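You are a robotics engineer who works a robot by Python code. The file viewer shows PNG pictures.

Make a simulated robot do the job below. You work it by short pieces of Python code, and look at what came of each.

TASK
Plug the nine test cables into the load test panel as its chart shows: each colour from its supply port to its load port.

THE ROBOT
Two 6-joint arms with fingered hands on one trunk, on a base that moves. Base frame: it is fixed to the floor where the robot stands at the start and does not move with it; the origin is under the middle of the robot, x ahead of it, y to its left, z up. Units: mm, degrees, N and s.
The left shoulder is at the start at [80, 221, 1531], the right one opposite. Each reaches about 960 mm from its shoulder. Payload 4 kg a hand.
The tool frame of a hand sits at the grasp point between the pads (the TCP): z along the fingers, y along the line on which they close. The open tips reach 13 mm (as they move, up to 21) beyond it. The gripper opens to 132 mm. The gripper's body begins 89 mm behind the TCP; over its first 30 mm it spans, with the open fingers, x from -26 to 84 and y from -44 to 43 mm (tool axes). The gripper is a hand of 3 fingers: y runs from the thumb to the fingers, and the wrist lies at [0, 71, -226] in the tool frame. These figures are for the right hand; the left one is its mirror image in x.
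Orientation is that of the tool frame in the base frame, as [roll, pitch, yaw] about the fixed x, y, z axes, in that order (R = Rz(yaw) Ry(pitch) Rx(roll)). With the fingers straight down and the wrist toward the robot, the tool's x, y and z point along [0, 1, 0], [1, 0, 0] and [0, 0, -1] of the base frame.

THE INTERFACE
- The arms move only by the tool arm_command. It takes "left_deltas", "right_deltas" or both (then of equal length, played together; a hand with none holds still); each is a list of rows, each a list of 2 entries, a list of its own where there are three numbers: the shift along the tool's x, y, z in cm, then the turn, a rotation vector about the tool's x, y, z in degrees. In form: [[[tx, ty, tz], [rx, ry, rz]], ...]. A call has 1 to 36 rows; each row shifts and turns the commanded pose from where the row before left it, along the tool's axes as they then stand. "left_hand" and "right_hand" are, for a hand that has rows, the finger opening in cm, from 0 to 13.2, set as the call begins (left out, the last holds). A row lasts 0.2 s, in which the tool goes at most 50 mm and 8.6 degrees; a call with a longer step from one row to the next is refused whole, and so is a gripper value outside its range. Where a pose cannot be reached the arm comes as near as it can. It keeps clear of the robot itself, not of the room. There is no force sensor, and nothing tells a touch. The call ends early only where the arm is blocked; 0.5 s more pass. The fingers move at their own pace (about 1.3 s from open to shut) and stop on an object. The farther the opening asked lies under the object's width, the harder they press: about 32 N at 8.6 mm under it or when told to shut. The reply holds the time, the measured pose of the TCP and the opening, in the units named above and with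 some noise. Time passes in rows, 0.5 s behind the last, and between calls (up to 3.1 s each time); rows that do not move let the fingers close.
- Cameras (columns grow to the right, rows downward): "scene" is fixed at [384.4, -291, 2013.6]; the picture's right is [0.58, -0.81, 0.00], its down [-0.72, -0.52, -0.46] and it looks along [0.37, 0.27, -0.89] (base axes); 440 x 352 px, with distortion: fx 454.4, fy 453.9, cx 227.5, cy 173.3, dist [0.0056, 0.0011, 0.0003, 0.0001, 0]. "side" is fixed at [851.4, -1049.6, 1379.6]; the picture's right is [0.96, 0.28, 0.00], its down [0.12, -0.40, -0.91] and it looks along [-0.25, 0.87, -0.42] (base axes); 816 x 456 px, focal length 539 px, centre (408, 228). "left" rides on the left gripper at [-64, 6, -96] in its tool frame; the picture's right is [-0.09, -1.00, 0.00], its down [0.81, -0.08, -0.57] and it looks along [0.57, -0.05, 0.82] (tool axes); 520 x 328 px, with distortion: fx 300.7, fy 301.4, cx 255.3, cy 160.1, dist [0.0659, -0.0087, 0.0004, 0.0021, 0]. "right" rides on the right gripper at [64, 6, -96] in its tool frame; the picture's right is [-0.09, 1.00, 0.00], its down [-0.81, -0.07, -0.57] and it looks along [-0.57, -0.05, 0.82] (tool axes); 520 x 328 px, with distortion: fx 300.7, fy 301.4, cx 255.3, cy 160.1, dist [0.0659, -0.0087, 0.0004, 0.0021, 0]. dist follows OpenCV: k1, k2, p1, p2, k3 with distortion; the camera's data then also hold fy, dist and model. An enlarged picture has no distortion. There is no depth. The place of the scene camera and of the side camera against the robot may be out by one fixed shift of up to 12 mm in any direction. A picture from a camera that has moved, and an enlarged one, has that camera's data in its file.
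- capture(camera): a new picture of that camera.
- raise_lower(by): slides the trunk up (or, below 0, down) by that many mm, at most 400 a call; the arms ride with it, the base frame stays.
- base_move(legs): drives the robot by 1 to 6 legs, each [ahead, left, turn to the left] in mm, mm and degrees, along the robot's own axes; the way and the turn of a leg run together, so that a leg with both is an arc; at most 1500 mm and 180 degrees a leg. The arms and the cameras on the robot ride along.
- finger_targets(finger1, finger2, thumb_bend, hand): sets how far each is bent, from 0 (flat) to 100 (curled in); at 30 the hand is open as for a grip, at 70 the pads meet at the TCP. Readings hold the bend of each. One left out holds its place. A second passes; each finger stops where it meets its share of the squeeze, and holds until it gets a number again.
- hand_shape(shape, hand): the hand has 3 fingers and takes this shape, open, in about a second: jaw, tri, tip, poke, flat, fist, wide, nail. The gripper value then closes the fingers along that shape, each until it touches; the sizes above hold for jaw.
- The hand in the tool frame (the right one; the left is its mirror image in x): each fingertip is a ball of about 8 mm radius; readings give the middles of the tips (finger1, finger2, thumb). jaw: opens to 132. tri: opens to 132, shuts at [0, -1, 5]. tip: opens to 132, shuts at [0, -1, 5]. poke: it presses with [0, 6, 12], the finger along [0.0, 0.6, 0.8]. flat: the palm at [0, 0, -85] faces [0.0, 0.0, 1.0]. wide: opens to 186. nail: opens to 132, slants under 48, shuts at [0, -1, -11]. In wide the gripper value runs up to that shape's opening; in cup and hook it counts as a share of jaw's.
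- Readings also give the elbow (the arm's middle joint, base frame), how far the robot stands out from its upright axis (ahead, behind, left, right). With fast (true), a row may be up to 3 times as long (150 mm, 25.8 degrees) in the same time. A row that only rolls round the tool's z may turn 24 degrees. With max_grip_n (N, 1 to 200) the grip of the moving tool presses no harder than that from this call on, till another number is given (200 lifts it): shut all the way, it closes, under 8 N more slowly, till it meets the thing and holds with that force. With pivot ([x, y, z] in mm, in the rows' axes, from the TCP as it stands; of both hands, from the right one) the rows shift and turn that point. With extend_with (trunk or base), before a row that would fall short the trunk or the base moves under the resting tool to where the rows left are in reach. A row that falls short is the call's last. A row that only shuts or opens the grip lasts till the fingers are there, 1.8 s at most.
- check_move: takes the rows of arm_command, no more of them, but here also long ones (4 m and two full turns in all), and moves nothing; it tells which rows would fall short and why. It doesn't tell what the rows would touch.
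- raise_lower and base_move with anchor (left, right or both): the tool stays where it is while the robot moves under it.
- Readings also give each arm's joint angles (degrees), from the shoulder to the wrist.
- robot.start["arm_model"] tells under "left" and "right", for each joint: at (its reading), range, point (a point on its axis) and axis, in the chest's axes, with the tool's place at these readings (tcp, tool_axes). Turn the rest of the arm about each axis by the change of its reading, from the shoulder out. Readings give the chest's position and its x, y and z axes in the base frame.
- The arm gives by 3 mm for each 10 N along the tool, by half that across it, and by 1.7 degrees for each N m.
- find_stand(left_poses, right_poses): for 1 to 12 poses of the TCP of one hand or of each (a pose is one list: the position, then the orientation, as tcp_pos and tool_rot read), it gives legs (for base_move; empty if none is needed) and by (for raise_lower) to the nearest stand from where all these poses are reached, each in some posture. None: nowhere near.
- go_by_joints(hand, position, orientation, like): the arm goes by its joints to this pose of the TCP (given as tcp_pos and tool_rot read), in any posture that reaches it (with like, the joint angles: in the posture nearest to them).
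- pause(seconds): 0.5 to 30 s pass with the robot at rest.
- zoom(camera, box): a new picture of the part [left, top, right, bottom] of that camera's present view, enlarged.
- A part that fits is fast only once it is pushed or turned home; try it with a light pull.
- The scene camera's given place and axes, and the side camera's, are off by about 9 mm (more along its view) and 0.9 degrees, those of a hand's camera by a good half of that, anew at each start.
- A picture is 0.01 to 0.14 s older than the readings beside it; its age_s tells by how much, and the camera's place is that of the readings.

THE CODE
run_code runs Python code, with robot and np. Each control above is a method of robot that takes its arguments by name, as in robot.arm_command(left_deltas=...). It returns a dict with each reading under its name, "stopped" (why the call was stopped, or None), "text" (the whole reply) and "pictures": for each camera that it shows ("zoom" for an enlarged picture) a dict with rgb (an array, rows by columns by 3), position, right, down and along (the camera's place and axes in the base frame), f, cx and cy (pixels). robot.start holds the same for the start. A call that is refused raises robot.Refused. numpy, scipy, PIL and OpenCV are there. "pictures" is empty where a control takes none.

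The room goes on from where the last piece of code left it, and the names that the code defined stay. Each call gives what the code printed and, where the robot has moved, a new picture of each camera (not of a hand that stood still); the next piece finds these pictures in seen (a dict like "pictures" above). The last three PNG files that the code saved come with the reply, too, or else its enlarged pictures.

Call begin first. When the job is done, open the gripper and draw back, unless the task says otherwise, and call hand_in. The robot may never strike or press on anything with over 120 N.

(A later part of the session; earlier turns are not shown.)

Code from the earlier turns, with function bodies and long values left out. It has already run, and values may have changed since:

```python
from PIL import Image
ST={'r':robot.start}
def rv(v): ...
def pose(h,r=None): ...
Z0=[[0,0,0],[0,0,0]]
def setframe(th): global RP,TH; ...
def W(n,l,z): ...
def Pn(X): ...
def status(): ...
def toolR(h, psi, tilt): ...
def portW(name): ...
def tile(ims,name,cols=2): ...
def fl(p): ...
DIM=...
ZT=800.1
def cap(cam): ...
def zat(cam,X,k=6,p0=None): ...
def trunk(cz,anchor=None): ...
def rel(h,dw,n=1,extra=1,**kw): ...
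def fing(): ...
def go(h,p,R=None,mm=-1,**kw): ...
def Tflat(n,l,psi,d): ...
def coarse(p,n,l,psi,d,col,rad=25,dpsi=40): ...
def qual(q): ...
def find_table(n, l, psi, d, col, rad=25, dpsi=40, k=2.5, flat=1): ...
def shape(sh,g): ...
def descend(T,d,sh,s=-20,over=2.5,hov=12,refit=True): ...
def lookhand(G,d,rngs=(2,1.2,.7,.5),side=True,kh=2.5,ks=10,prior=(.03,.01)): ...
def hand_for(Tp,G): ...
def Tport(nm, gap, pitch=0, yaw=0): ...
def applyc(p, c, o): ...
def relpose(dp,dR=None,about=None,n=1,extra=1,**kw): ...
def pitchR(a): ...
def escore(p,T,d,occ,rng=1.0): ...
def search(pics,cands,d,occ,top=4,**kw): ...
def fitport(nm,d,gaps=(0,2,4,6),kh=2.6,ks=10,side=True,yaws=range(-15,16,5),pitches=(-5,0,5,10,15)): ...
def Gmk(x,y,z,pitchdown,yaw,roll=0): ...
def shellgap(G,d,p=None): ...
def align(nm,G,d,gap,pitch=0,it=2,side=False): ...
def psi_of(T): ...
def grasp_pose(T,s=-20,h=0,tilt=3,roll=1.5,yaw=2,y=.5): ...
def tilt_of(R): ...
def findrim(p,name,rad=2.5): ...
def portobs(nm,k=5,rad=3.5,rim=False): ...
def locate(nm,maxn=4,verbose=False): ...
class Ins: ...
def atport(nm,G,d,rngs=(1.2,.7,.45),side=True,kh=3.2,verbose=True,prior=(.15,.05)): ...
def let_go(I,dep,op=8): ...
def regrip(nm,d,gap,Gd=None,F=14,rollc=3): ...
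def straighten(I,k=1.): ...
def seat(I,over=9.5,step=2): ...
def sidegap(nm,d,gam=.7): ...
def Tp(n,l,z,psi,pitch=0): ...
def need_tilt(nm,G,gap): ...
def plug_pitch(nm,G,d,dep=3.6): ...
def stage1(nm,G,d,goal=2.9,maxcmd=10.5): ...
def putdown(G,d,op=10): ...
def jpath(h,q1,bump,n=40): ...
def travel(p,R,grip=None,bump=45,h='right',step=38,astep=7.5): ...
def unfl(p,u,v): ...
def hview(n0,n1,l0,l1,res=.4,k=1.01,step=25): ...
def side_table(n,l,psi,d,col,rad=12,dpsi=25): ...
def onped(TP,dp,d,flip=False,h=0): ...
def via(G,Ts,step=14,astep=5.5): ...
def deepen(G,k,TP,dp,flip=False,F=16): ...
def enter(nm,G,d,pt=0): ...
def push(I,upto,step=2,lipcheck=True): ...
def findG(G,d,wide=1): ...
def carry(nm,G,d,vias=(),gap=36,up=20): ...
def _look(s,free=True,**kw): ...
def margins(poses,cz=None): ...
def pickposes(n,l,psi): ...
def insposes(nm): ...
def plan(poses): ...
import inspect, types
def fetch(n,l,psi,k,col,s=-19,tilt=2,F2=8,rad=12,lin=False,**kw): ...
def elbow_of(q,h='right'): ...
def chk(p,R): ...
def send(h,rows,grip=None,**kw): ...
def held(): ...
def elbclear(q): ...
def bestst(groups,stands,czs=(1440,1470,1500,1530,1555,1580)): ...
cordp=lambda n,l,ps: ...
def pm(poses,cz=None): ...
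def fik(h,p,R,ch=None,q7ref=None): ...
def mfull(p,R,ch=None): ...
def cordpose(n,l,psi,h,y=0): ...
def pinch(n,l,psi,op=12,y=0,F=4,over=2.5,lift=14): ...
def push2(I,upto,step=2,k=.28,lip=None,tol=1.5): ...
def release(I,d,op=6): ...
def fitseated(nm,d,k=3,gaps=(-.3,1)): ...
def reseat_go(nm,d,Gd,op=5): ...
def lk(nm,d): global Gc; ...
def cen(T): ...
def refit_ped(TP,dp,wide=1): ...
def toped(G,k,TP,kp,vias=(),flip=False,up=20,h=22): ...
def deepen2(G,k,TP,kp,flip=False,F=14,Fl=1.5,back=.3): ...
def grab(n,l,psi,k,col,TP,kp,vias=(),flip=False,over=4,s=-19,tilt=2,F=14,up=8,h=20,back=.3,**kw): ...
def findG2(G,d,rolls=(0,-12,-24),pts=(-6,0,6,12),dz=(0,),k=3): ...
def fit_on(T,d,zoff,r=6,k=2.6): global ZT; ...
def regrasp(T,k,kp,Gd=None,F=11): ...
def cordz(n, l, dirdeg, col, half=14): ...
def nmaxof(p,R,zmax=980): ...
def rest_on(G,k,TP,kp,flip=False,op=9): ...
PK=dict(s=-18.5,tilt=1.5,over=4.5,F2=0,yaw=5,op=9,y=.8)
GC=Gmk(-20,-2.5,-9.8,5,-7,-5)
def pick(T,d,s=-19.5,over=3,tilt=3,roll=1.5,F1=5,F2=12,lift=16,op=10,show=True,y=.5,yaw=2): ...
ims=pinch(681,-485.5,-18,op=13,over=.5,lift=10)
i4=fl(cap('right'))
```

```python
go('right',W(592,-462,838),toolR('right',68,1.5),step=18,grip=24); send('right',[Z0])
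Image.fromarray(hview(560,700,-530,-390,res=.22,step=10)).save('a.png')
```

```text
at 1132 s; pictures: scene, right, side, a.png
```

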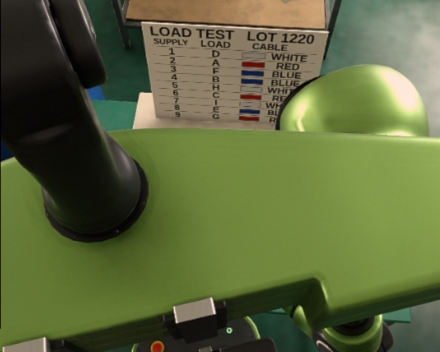

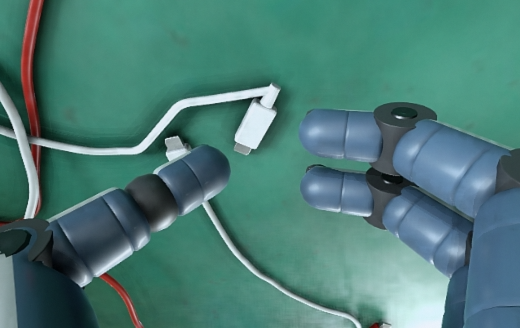

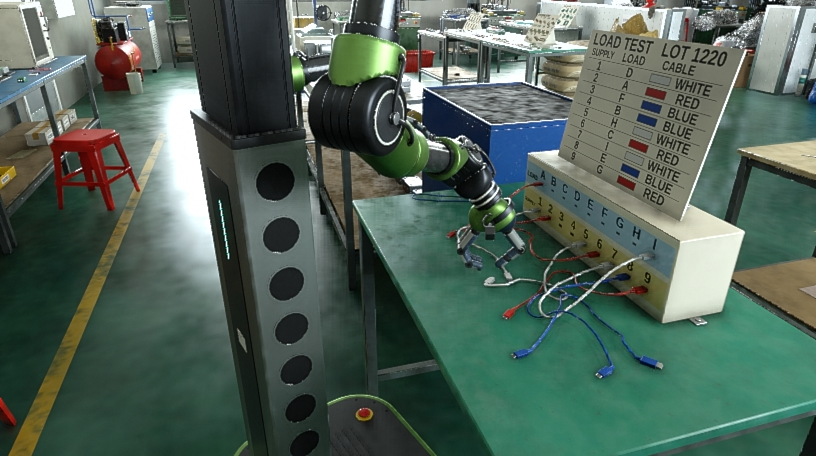

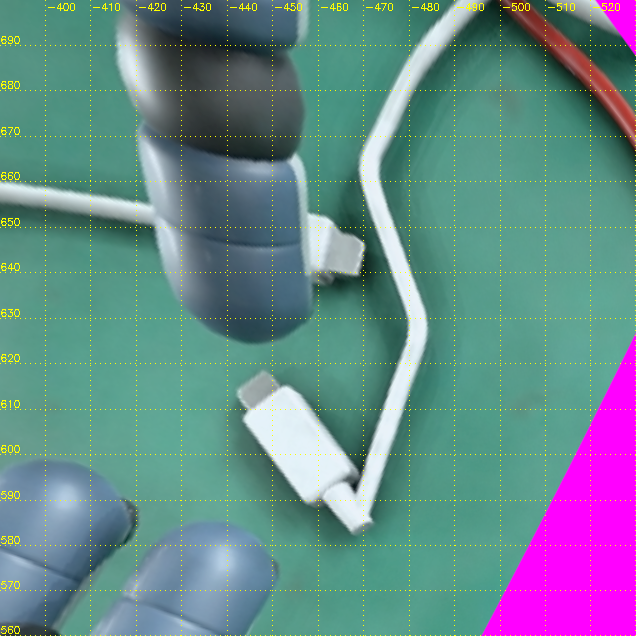

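```python
TW2,q,i0=fit_on(Tflat(612,-449,35,DIM['C']),DIM['C'],0,r=6)
piv=Pn(TW2[0]+TW2[1]@[-34,0,0]); a0=psi_of(TW2)-30; print(piv,a0)
send('right',[Z0]*2,grip=42); th=np.array(ST['r']['right_fingertips'][2]); print(th)
def thumbpose(n,l,psi,h):
    R=toolR('right',psi,1); return W(n,l,ZT+8.3+h)-R@th,R
def arc(a,h,r=30): return thumbpose(piv[0]+r*np.cos(np.radians(a)),piv[1]+r*np.sin(np.radians(a)),a,h)
print(pm([arc(a,0) for a in (a0,45,90)]))
go('right',*arc(a0,18),step=15); send('right',[Z0]); go('right',*arc(a0,1),step=5); send('right',[Z0]); i1=fl(cap('right'))
for a in np.arange(a0+10,86,10): go('right',*arc(a,1),step=6,astep=5)
send('right',[Z0]); i2=fl(cap('right'))
go('right',*arc(a-8,1),step=6); rel('right',[0,0,30],n=3); send('right',[Z0])
tile([i0,i1,i2,fl(cap('right'))],'a.png'); Image.fromarray(hview(540,680,-530,-390,res=.22,step=10)).save('b.png')
```

```text
on ped pos [ 610.87 -449.41  803.43] yaw 37.0 pitch(up+) -0.0 roll -0.1 [0.96] inhand [-18.41 -11.67  36.14] rot(roll,pitch,yaw in plug axes) [ -0.49   1.17 -31.06]
[ 583.74 -469.89  803.44] 7.0407232314004204
[  0.8 -29.6 -10.9]
[22, 30, 30]
at 1147 s; pictures: scene, right, side, a.png, b.png
```

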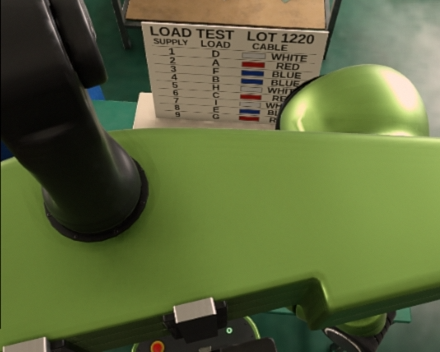

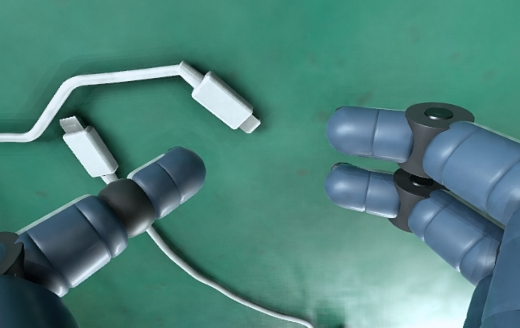

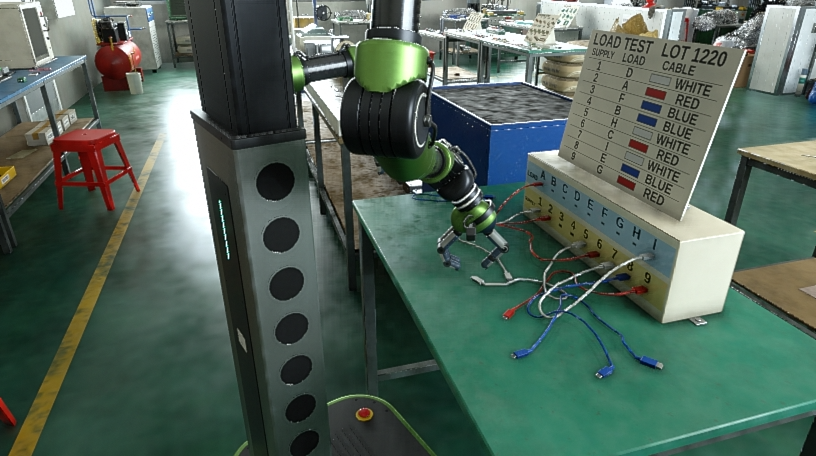

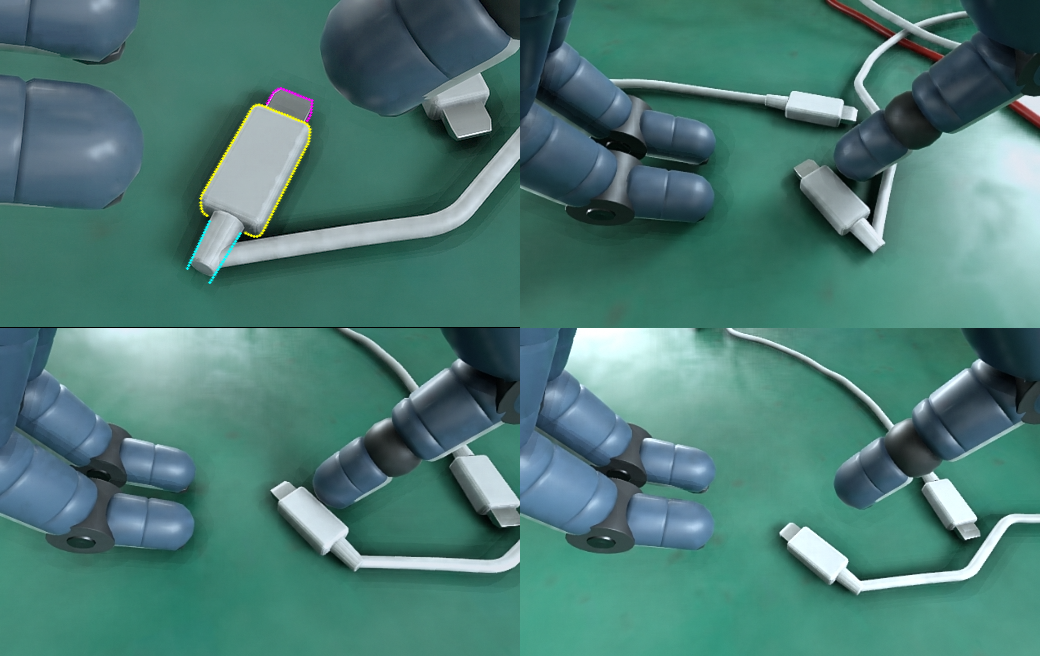

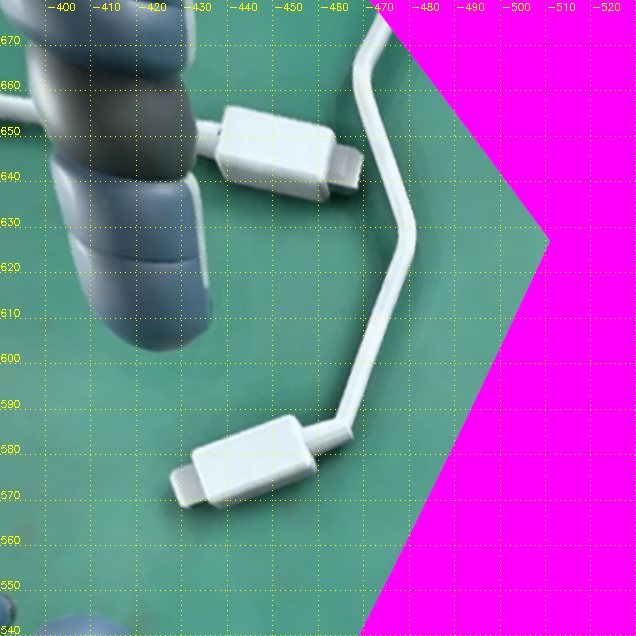

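```python
TW1,i1=side_table(647,-450,-101,DIM['C'],'w',rad=6,dpsi=10)
Gs=Gmk(-18.5,-3.5,-5,0,-8.5,1.5)
vias=[Tp(644,-462,830,-105),Tp(585,-462,834,-105),Tp(520,-464,826,-100),Tp(520,-464,803,-100)]
for cz in (1560,1585): print(cz,pm([hand_for(v,Gs) for v in vias],cz),pm([grasp_pose(TW1,-18.5,h,1.5,1.5,5,.8) for h in (-4,30)],cz),pm([hand_for(Tp(522,-440,810,80),Gs)],cz))
q1,m=fik('right',*grasp_pose(TW1,-30,30,1.5,1.5,5,.8)); print(q1.round(),m,np.round(ST['r']['right_joint angles']))
```

```text
side coarse 0.73 pos [ 642.87 -463.25  803.35] yaw -102.8 pitch(up+) -0.0 roll 0.0 [0.72]
1560 [4, 4, 8, 11] [9, 3] [26]
1585 [8, 8, 12, 16] [14, 8] [28]
[  -2.   -2.    0.   75.   18. -111.   28.] 4.059655405867645 [-40. -27.   0.  96. -43. -65. -84.]
at 1147 s; pictures: 2626_zoom.png
```

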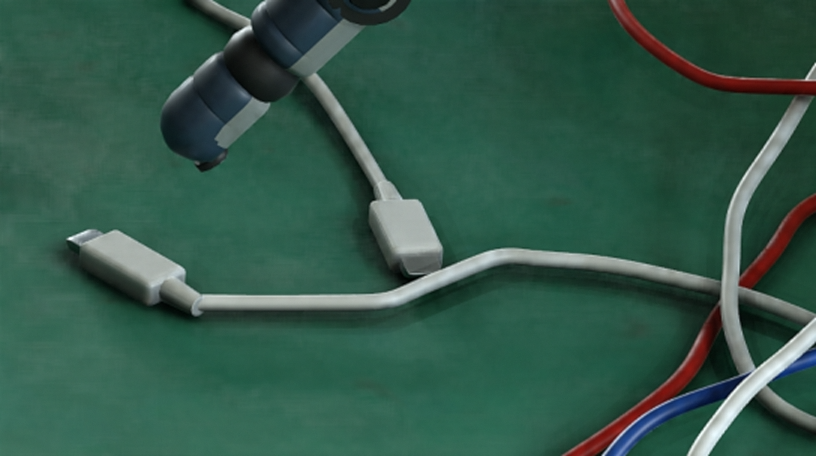

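```python
trunk(1585)
travel(*grasp_pose(TW1,-30,34,1.5,1.5,5,.8),grip=21.5,bump=10)
TW1,q,i0=fit_on(TW1,DIM['C'],0,r=4.5)
go('right',*grasp_pose(TW1,-28,10,1.5,1.5,5,.8),step=8); go('right',*grasp_pose(TW1,-17,9,1.5,1.5,5,.8),step=5)
T,G,ims=pick(TW1,DIM['C'],**PK); ims=[i0]+ims
if T is not None:
    via(G,vias[:3],step=12); send('right',[Z0]); print(fing())
    if held():
        via(G,[Tp(520,-464,804,-100)],step=6); send('right',[Z0]*2,grip=20,max_grip_n=200)
    else: print('LOST'); send('right',[Z0],grip=20,max_grip_n=200)
    rel('right',[0,0,32],n=3); send('right',[Z0]); ims.append(fl(cap('right')))
tile(ims,'a.png')
```

```text
on ped pos [ 643.3  -462.04  803.27] yaw -102.8 pitch(up+) -0.2 roll 0.0 [1.0] inhand [-27.56  -3.03  28.99] rot(roll,pitch,yaw in plug axes) [ 1.39  1.68 -5.01]
down [ 646.95 -444.87  797.9 ] inhand [-19.42  -2.82  -5.07] rot(roll,pitch,yaw in plug axes) [ 1.25  1.42 -5.13] [0.98]
w 8.4 tips [[11.7, 9.5, -12.0], [-11.9, 11.2, -10.7], [0.4, -13.7, -13.3]]
inhand [-19.42  -2.88  -4.57] rot(roll,pitch,yaw in plug axes) [ 1.48 -0.92 -7.  ] [0.84] w 7.0 tips [[11.9, 9.8, -10.8], [-11.9, 11.2, -10.7], [0.4, -12.7, -11.6]]
HELD
w 6.9 tips [[11.9, 9.8, -10.8], [-11.9, 11.2, -10.7], [0.4, -12.7, -11.6]]
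at 1175 s; pictures: scene, right, left, side, a.png
```

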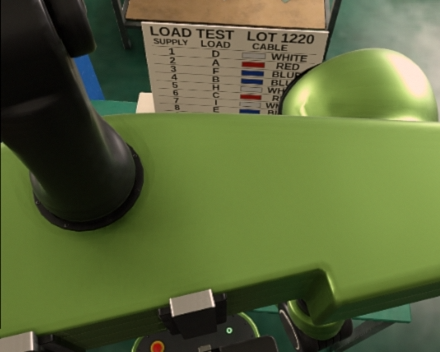

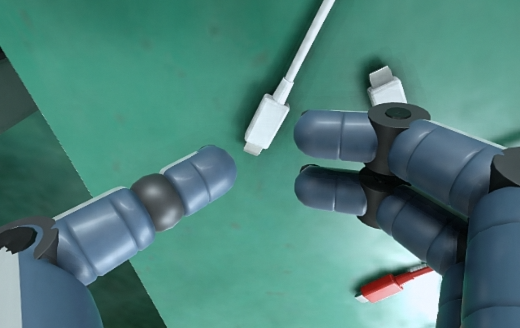

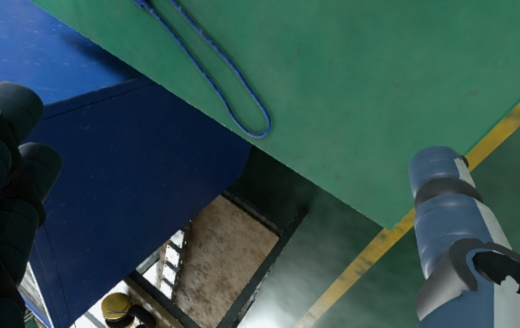

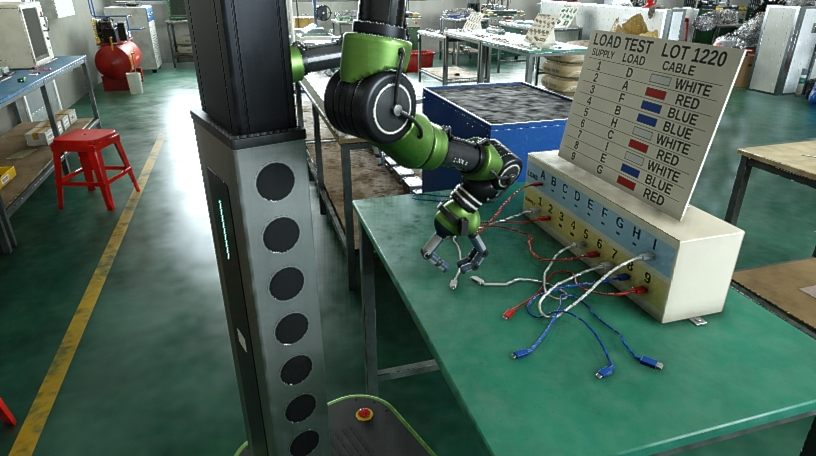

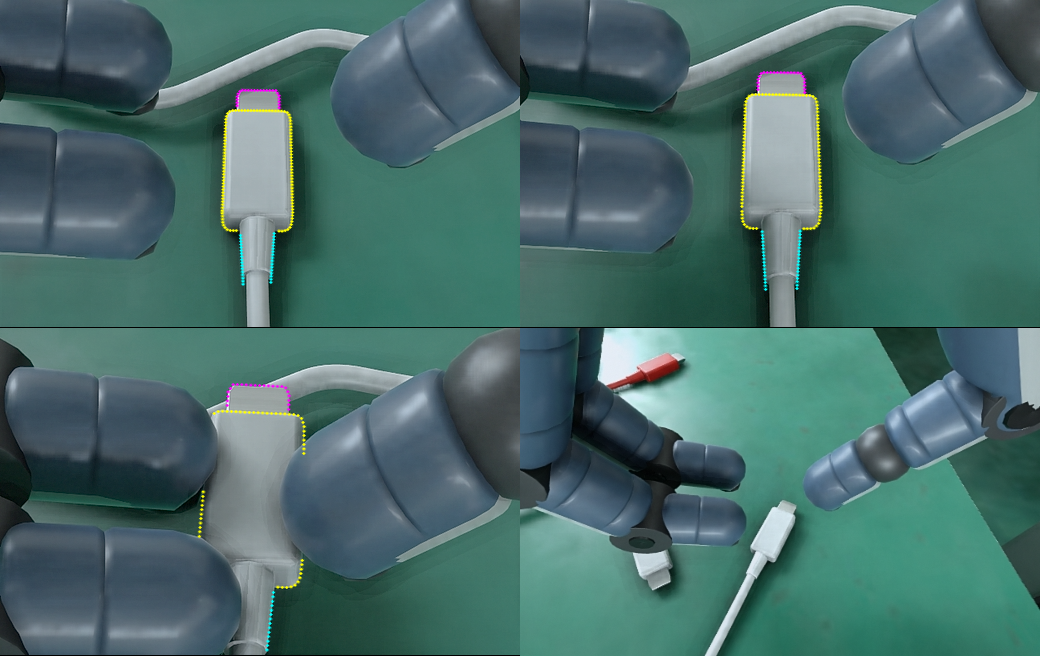

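```python
TW1,q,i1=fit_on(Tflat(522,-463,-118,DIM['C']),DIM['C'],0,r=7.5)
TW2=Tflat(573.5,-434,110,DIM['C'])
travel(*grasp_pose(TW2,-22,36,1.5,1.5,5,.8),grip=21.5,bump=10)
TW2,q,i0=fit_on(TW2,DIM['C'],0,r=7.5)
T,G,ims=pick(TW2,DIM['C'],**PK); ims=[i1]+ims[-1:]
if T is not None:
    Tq=onped(TW1,DIM['C'],DIM['C'],True,h=12)
    via(G,[Tq],step=10); send('right',[Z0])
    G,q,i1=findG(G,DIM['C'],.7); ims.append(i1)
    TP,ip=refit_ped(TW1,DIM['C']); ims.append(ip)
    if ST['pedq']<.6 or np.linalg.norm(TP[0]-TW1[0])<2.5: TP=TW1
    if held(): T,q,i2=rest_on(G,'C',TP,'C',flip=True,op=3); ims+=i2
    else: print('LOST')
tile(ims,'a.png')
```

```text
on ped pos [ 517.36 -456.89  803.38] yaw -122.9 pitch(up+) -0.0 roll -0.0 [0.95] inhand [-13.63  -5.67  27.71] rot(roll,pitch,yaw in plug axes) [  1.63  -0.68 -29.87]
Traceback (most recent call last):
  File "code200", line 3, in <module>
    travel(*grasp_pose(TW2,-22,36,1.5,1.5,5,.8),grip=21.5,bump=10)
    ~~~~~~^^^^^^^^^^^^^^^^^^^^^^^^^^^^^^^^^^^^^^^^^^^^^^^^^^^^^^^^
  File "code74", line 11, in travel
    if mg<-1: raise RuntimeError('target margin %.1f %s'%(mg,q1.round()))
              ^^^^^^^^^^^^^^^^^^^^^^^^^^^^^^^^^^^^^^^^^^^^^^^^^^^^^^^^^^^
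RuntimeError: target margin -2.9 [ -11.  -32.    0.   96.   -2.  -22. -175.]
at 1175 s; pictures: 2655_zoom.png
```

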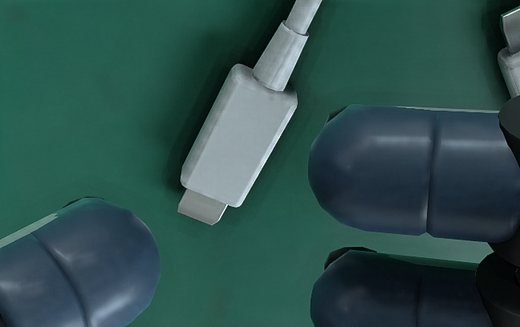

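```python
for cz in (1480,1520,1555,1585):
    print(cz,{y:pm([grasp_pose(TW2,-18.5,h,1.5,1.5,y,.8) for h in (-4,30)],cz) for y in (-6,-2,2,5)},pm([hand_for(onped(TW1,DIM['C'],DIM['C'],True,h=0),g) for g in (Gs,GC)],cz))
```

```text
1480 {-6: [20, 22], -2: [18, 17], 2: [8, 7], 5: [-1, -1]} [25, 22]
1520 {-6: [15, 20], -2: [13, 17], 2: [11, 9], 5: [0, 0]} [27, 25]
1555 {-6: [11, 15], -2: [8, 13], 2: [6, 11], 5: [2, 0]} [30, 27]
1585 {-6: [7, 11], -2: [4, 8], 2: [1, 6], 5: [0, 1]} [31, 30]
at 1175 s; pictures: none, as the robot has not moved
```

```python
PK3=dict(PK,yaw=-1.5)
travel(W(560,-460,850),toolR('right',60,1.5),grip=21.5,bump=10); trunk(1530,'right')
go('right',*grasp_pose(TW2,-22,36,1.5,1.5,-1.5,.8),step=15); send('right',[Z0])
TW2,q,i0=fit_on(TW2,DIM['C'],0,r=7.5)
T,G,ims=pick(TW2,DIM['C'],**PK3); ims=ims[-1:]
if T is not None:
    Tq=onped(TW1,DIM['C'],DIM['C'],True,h=12)
    via(G,[Tq],step=10); send('right',[Z0])
    G,q,i1=findG(G,DIM['C'],.7); ims.append(i1)
    TP,ip=refit_ped(TW1,DIM['C']); ims.append(ip)
    if ST['pedq']<.6 or np.linalg.norm(TP[0]-TW1[0])<2.5: TP=TW1
    if held(): T,q,i2=rest_on(G,'C',TP,'C',flip=True,op=3); ims+=i2
    else: print('LOST')
tile(ims,'a.png')
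```

```text
on ped pos [ 573.44 -434.68  803.41] yaw 110.6 pitch(up+) 0.2 roll -0.0 [1.0] inhand [-20.06  -1.18  31.28] rot(roll,pitch,yaw in plug axes) [1.22 1.12 2.04]
down [ 581.22 -451.1   798.5 ] inhand [-18.06   0.57  -4.69] rot(roll,pitch,yaw in plug axes) [1.64 0.71 1.55] [1.0]
down [ 580.72 -452.44  796.9 ] inhand [-17.55  -0.59  -5.61] rot(roll,pitch,yaw in plug axes) [1.62 1.9  1.35] [1.0]
w 10.3 tips [[12.4, 9.2, -11.9], [-11.8, 9.7, -11.5], [0.1, -14.0, -14.4]]
inhand [-12.72  -2.84  -8.61] rot(roll,pitch,yaw in plug axes) [ 0.93 -7.25 -1.99] [0.55] w 0.2 tips [[11.5, 6.7, -12.1], [-11.3, 5.0, -10.8], [0.3, -10.3, -12.4]]
NOT HELD
at 1197 s; pictures: scene, right, left, side, a.png
```

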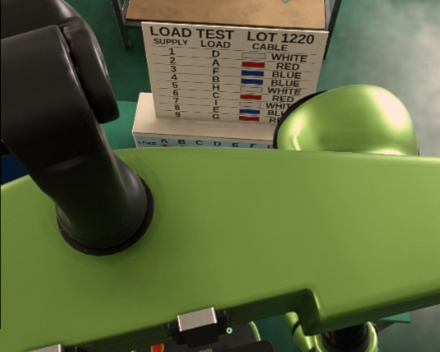

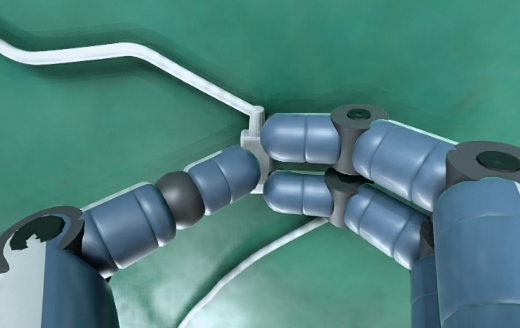

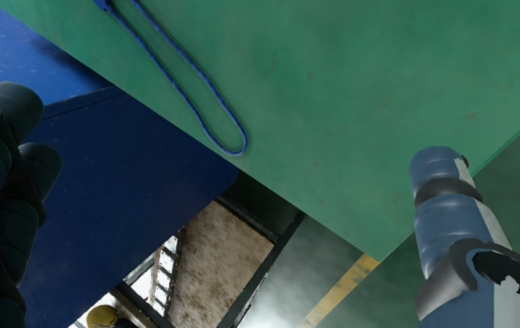

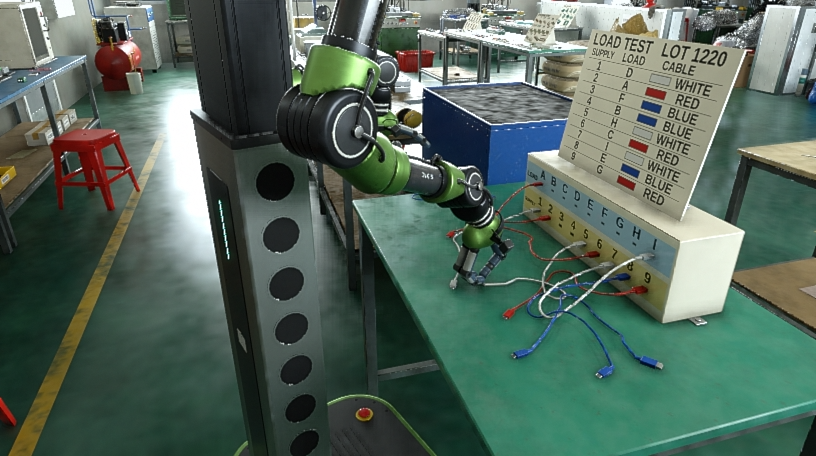

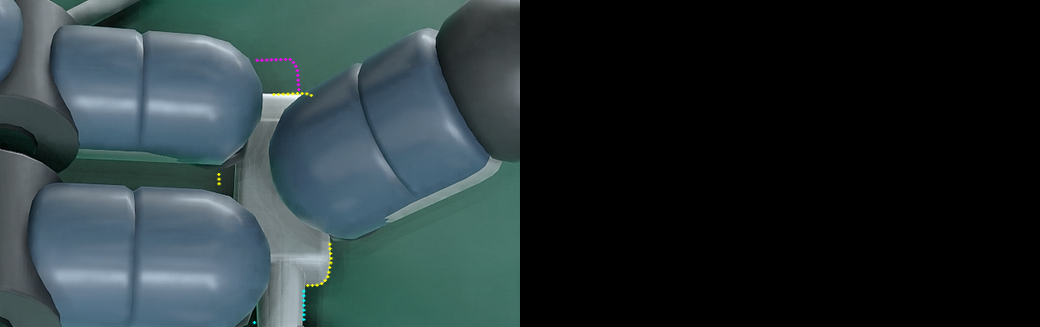

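```python
src=inspect.getsource(pick).replace('(-1.1<ex<1.3 and abs(ey)<1.8)','(-.85<ex<.75 and abs(ey)<2)').replace('for it in range(3)','for it in range(4)').replace('it==2','it==3'); exec(src)
PK=dict(s=-19,tilt=1.5,over=4.5,F2=0,yaw=5,op=9,y=.8); PK3=dict(PK,yaw=2)
send('right',[Z0]*2,grip=21.5,max_grip_n=200); rel('right',[0,0,12],n=2)
TW2,q,i0=fit_on(TW2,DIM['C'],0,r=7.5); print(pm([grasp_pose(TW2,-19,-4,1.5,1.5,2,.8)]))
T,G,ims=pick(TW2,DIM['C'],**PK3); ims=[i0]+ims[-1:]
if T is not None:
    Tq=onped(TW1,DIM['C'],DIM['C'],True,h=12)
    via(G,[Tq],step=10); send('right',[Z0])
    G,q,i1=findG(G,DIM['C'],.7); ims.append(i1)
    TP,ip=refit_ped(TW1,DIM['C']); ims.append(ip)
    if ST['pedq']<.6 or np.linalg.norm(TP[0]-TW1[0])<2.5: TP=TW1
    if held(): T,q,i2=rest_on(G,'C',TP,'C',flip=True,op=3); ims+=i2
    else: print('LOST')
tile(ims,'a.png')
```

```text
on ped pos [ 577.84 -434.36  803.34] yaw 103.1 pitch(up+) -0.0 roll -0.0 [1.0] inhand [-17.57  -6.14  14.65] rot(roll,pitch,yaw in plug axes) [ 0.79  1.97 -5.92]
[12]
down [ 583.71 -453.14  798.2 ] inhand [-18.84   0.07  -4.86] rot(roll,pitch,yaw in plug axes) [ 2.04  1.31 -1.78] [1.0]
down [ 582.  -453.6  797.5] inhand [-18.68  -0.44  -5.22] rot(roll,pitch,yaw in plug axes) [ 1.9   1.65 -2.27] [1.0]
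w 10.5 tips [[12.4, 9.8, -12.2], [-11.5, 10.0, -11.6], [0.2, -13.9, -14.5]]
inhand [-18.76  -4.49  -5.58] rot(roll,pitch,yaw in plug axes) [ 3.3   0.07 -9.34] [0.89] w 8.0 tips [[12.6, 9.6, -11.9], [-12.5, 9.6, -10.7], [-0.3, -13.7, -13.0]]
HELD
inhand [-18.66  -4.07  -5.48] rot(roll,pitch,yaw in plug axes) [ 1.9   0.8  -9.23] [0.92] w 6.9 tips [[12.3, 9.6, -11.4], [-12.5, 9.6, -10.7], [0.7, -13.2, -12.8]]
ped pos [ 517.45 -456.5   803.35] yaw -123.6 pitch(up+) 0.0 roll 0.0 moved [-0.4 -0.1 -0. ] [0.81] (18, 21)
on ped pos [ 528.92 -435.01  809.86] yaw 62.2 pitch(up+) -0.2 roll -0.0 [0.81] inhand [-18.95  -3.28  -7.44] rot(roll,pitch,yaw in plug axes) [ 1.58  0.62 -4.01]
at 1214 s; pictures: scene, right, side, a.png
```

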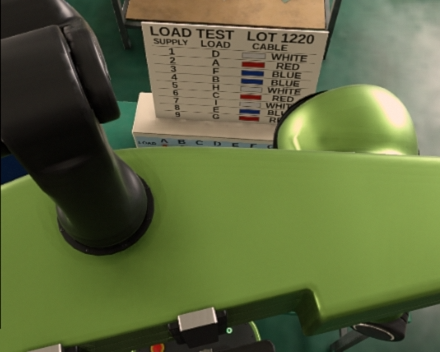

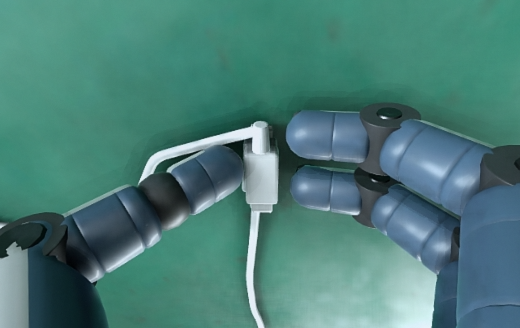

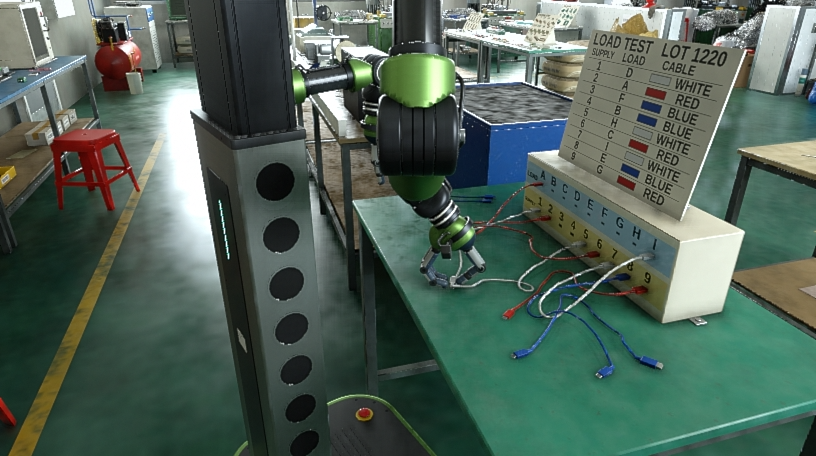

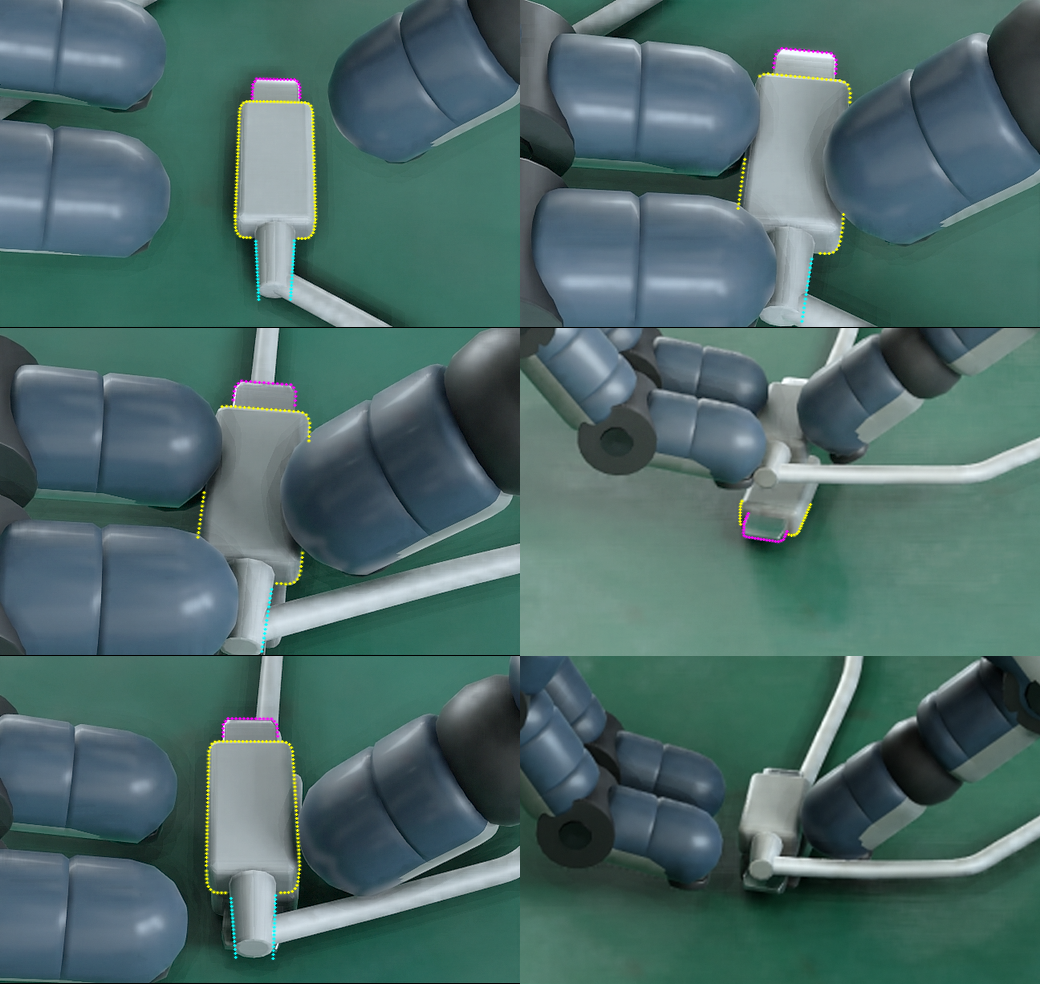

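```python
G2,q,ims=regrasp(T,'C','C',Gmk(-19.8,-2.0,-10,5,-6,-4))
tile(ims,'a.png')
```

```text
on ped pos [ 525.77 -433.73  809.83] yaw 74.2 pitch(up+) -0.0 roll -0.1 [0.7] inhand [-19.76   0.38  -8.4 ] rot(roll,pitch,yaw in plug axes) [-3.4   5.31  5.8 ]
inhand [-20.61  -1.41  -8.42] rot(roll,pitch,yaw in plug axes) [-4.28  1.29 -3.  ] [0.75] w 8.2 tips [[12.3, 10.5, -11.3], [-11.6, 11.9, -11.8], [0.4, -13.1, -12.0]]
inhand [-17.76  -1.93 -11.09] rot(roll,pitch,yaw in plug axes) [-4.7   2.36 -4.83] [0.86] w 8.2 tips [[12.3, 10.5, -11.3], [-11.6, 11.9, -11.8], [0.4, -13.1, -12.0]]
inhand [-17.89  -1.55 -11.31] rot(roll,pitch,yaw in plug axes) [-5.23  1.51 -5.05] [0.88] w 7.2 tips [[12.3, 10.5, -11.3], [-11.6, 11.9, -11.8], [0.3, -12.6, -11.9]]
at 1218 s; pictures: scene, right, side, a.png
```

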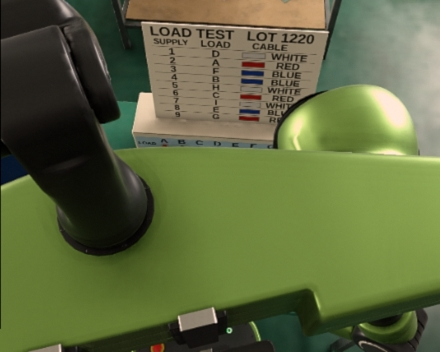

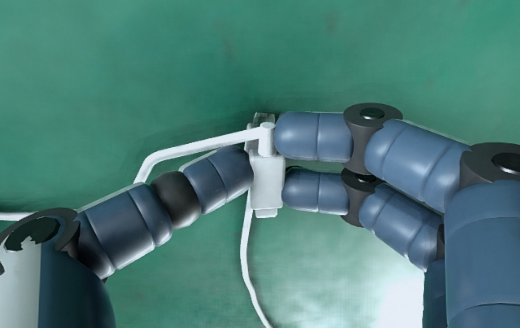

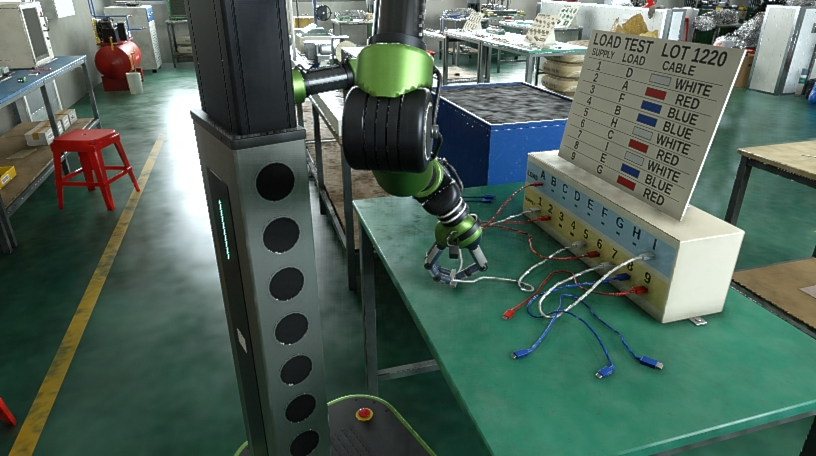

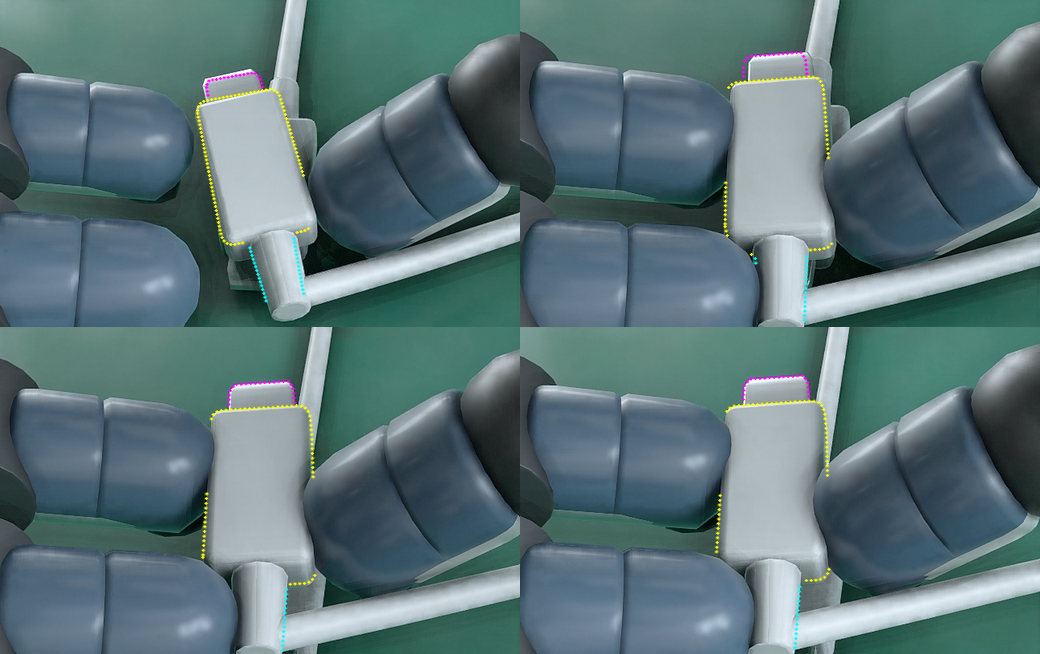

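```python
vias=[Tp(545,-450,865,70),Tp(600,-490,915,65),Tp(680,-550,940,45),Tp(745,-578,938,12),Tp(775,-582,925,0)]
for cz in (1530,1560,1585): print(cz,pm([hand_for(v,G2) for v in vias+[Tport('H',36),Tport('H',-8)]],cz))
via(G2,vias[:1]); trunk(1565,'right')
G,im=carry('H',G2,DIM['C'],vias[1:],up=0)
I=enter('H',G,DIM['C'])
tile([im]+I.ims[-3:],'a.png')
```

```text
1530 [23, 24, 4, 16, 23, 25, 26]
1560 [24, 25, 4, 16, 23, 29, 28]
1585 [26, 26, 5, 17, 24, 30, 26]
inhand [-17.51  -1.44 -12.15] rot(roll,pitch,yaw in plug axes) [-5.16  1.32 -4.6 ] [0.98] w 7.5 tips [[12.8, 9.9, -11.6], [-12.0, 11.0, -11.2], [-0.4, -12.0, -13.6]]
t1229.4 tip-port [-31.15  -0.4    2.11] ypr [0.7 0.5 0.2] | G [-17.5   -1.41 -12.16] [-5.2  1.4 -4.5] HG [0.92] w 7.5
t1230.6 tip-port [-9.65  0.6  -0.53] ypr [-0.  -0.1 -0.1] | G [-17.42  -1.44 -12.24] [-5.3  1.2 -4.6] H [0.98] w 7.4
c-10.0 tip [-9.6  0.6 -0.5] ypr [-0. -0. -0.] sh 5.82 G [-17.4  -1.5 -12.3] [-5.  1. -5.] 0.97 H
c-7.4 tip [-6.4  0.  -1. ] ypr [-0. -0. -0.] sh 10.46 G [-17.5  -1.5 -12.2] [-5.  1. -5.] 0.98 H
c-5.7 tip [-5.7  0.  -0.1] ypr [-0. -0. -0.] sh 8.78 G [-17.6  -1.5 -12.1] [-5.  1. -5.] 0.95 H
c-3.1 tip [-3.1  0.3 -0.6] ypr [-0. -0.  0.] sh 5.9 G [-17.5  -1.5 -12.1] [-5.  1. -5.] 0.92 H
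tilt 0.9 need 8.6
at 1234 s; pictures: scene, right, left, side, a.png
```

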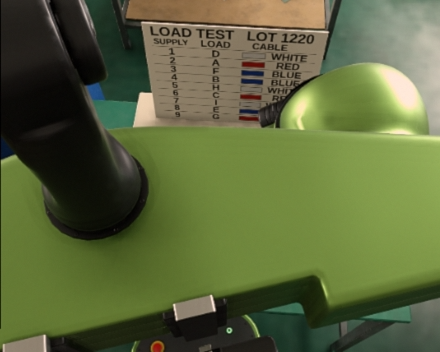

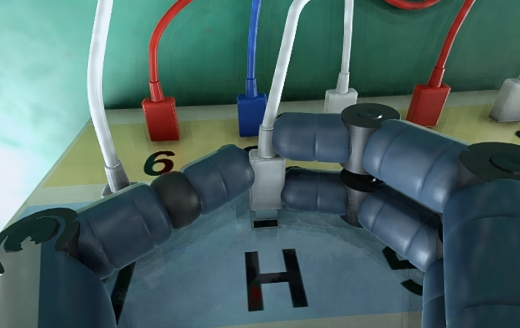

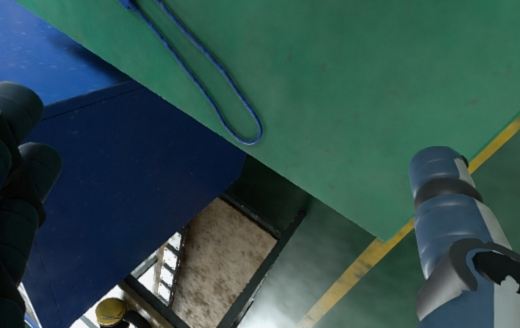

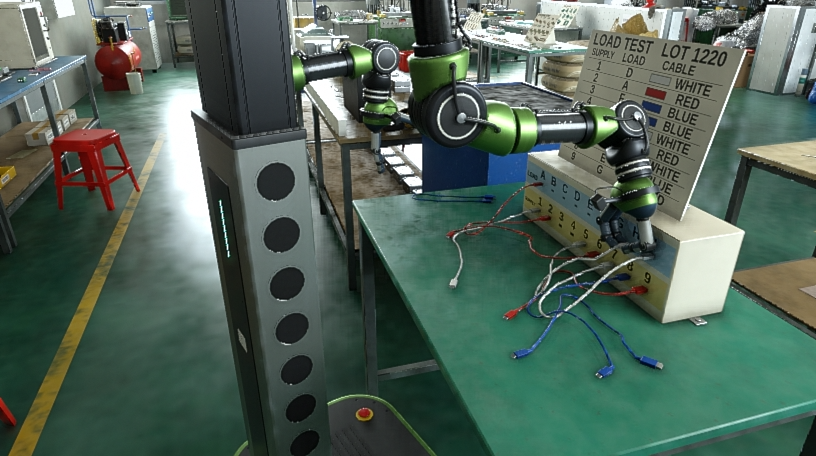

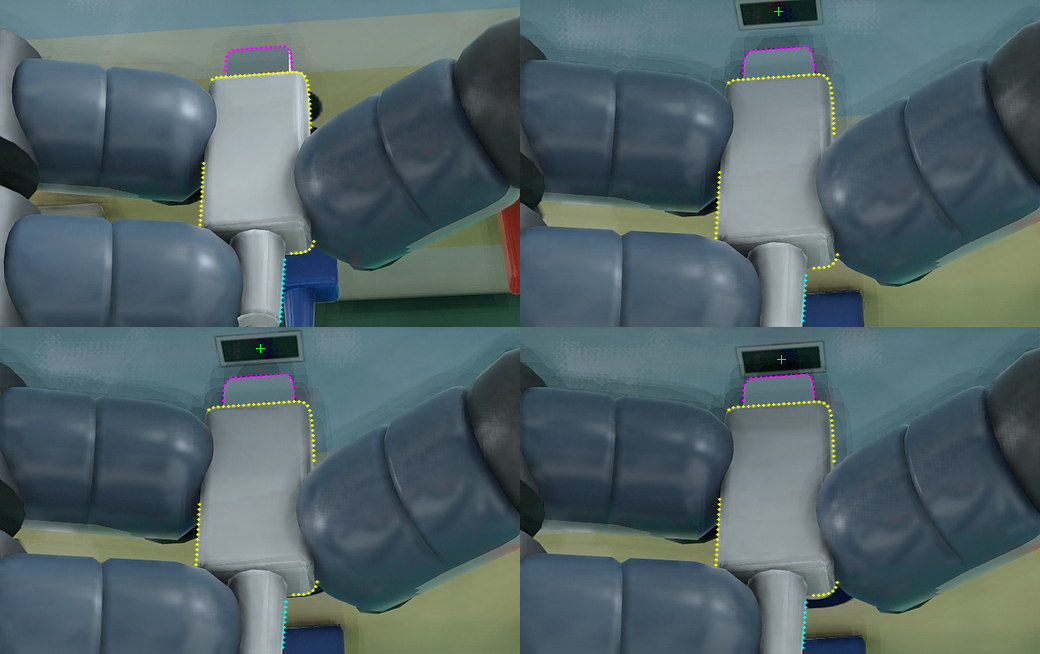

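```python
Tm=I.m['T']; relpose(np.zeros(3),RP@rv([0,-4,0])@RP.T,Tm[0]+Tm[1]@[6.3,0,0]); I.off=[]; I.acc=np.zeros(3); I.look(); I.to(-2,0,0); I.look(); I.g0=I.G
ok=push2(I,7.5,k=0); print(ok,tilt_of(pose('right')[1]))
tile(I.ims[-3:]+[zat('side',portW('H')+W(-10,0,25),5)['rgb'][64:392,148:668]],'a.png')
```

```text
c-4.2 tip [-3.8 -0.2 -0.3] ypr [-0.  4. -0.] sh 5.86 G [-17.6  -1.5 -12.1] [-5.  1. -5.] 0.98 H
c-2.4 tip [-2.4 -0.2  0.3] ypr [-0.  4. -0.] sh 5.82 G [-17.6  -1.5 -12. ] [-5.  1. -5.] 0.98 H'
c1.5 tip [ 0.8  0.  -0.3] ypr [-0.  6. -1.] sh 5.38 G [-17.6  -1.4 -12. ] [-6. -1. -5.] 0.94 H'
c3.5 tip [1.1 0.  0.2] ypr [-1.  7. -1.] sh 4.9 G [-17.4  -1.5 -12.5] [-6. -3. -5.] 0.96 H'
c5.5 tip [1.3 0.  0.4] ypr [-1.  9. -1.] sh 4.58 G [-17.2  -1.5 -12.8] [-6. -4. -5.] 0.94 H'
c7.5 tip [2.9 0.1 0. ] ypr [-2. 11. -1.] sh 3.94 G [-16.7  -1.5 -13.3] [-6. -6. -6.] 0.92 H'
True 4.699084865443028
at 1237 s; pictures: scene, right, side, a.png
```

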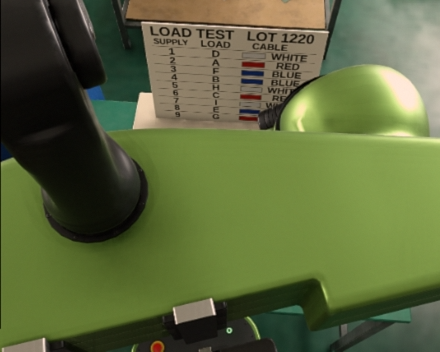

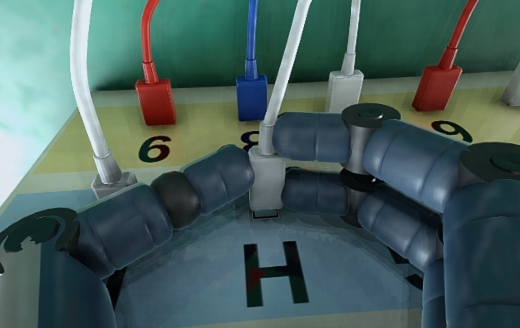

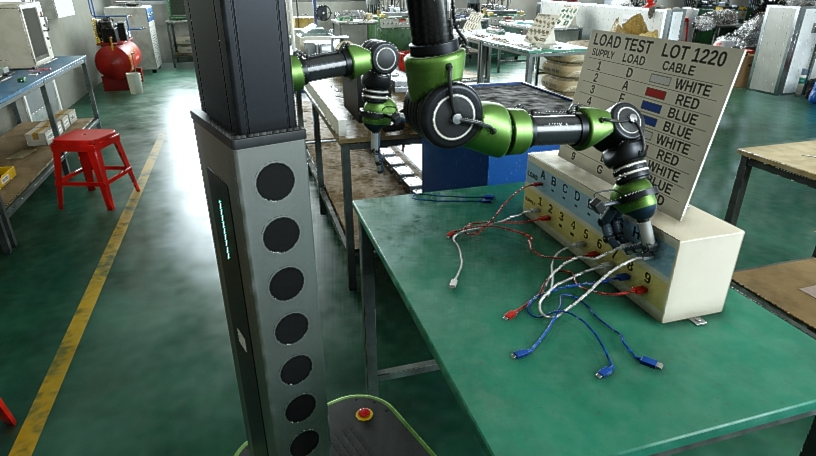

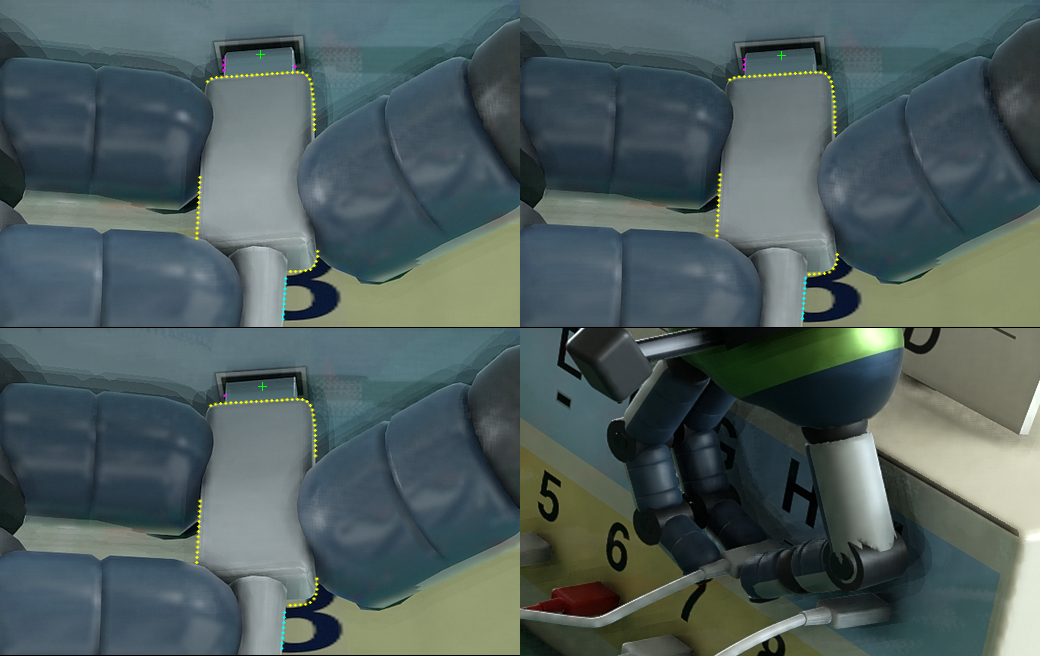

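```python
def lookw(I):
    best=None
    for dpt in (0,5,10,-5):
        X=I.G[0]+I.G[1]@[-14,0,0]; R=I.G[1]@rv([0,dpt,0]); m=atport(I.nm,(X+R@[14,0,0],R),I.d,side=False,verbose=False)
        if best is None or m['q'][0]>best['q'][0]: best=m
        if m['q'][0]>.95: break
    I.G=best['G']; return I.look(False)
I.mv(np.array([-1.,0,2.2])); lookw(I)
I.mv(np.array([0,0,2.])); lookw(I)
if I.m['ang'][1]>2.5: I.mv(np.array([0,0,.3*I.m['ang'][1]])); lookw(I)
tile(I.ims[-3:],'a.png')
```

```text
c6.5 tip [2.4 0.1 0.2] ypr [-1.  5. -1.] sh 3.9 G [-17.   -1.7 -11.6] [-6. -0. -6.] 1.0 H'
c6.5 tip [2.8 0.1 0. ] ypr [-1.  1. -0.] sh 3.66 G [-17.   -1.8 -10.4] [-6.  4. -5.] 1.0 H'
at 1238 s; pictures: scene, right, side, a.png
```

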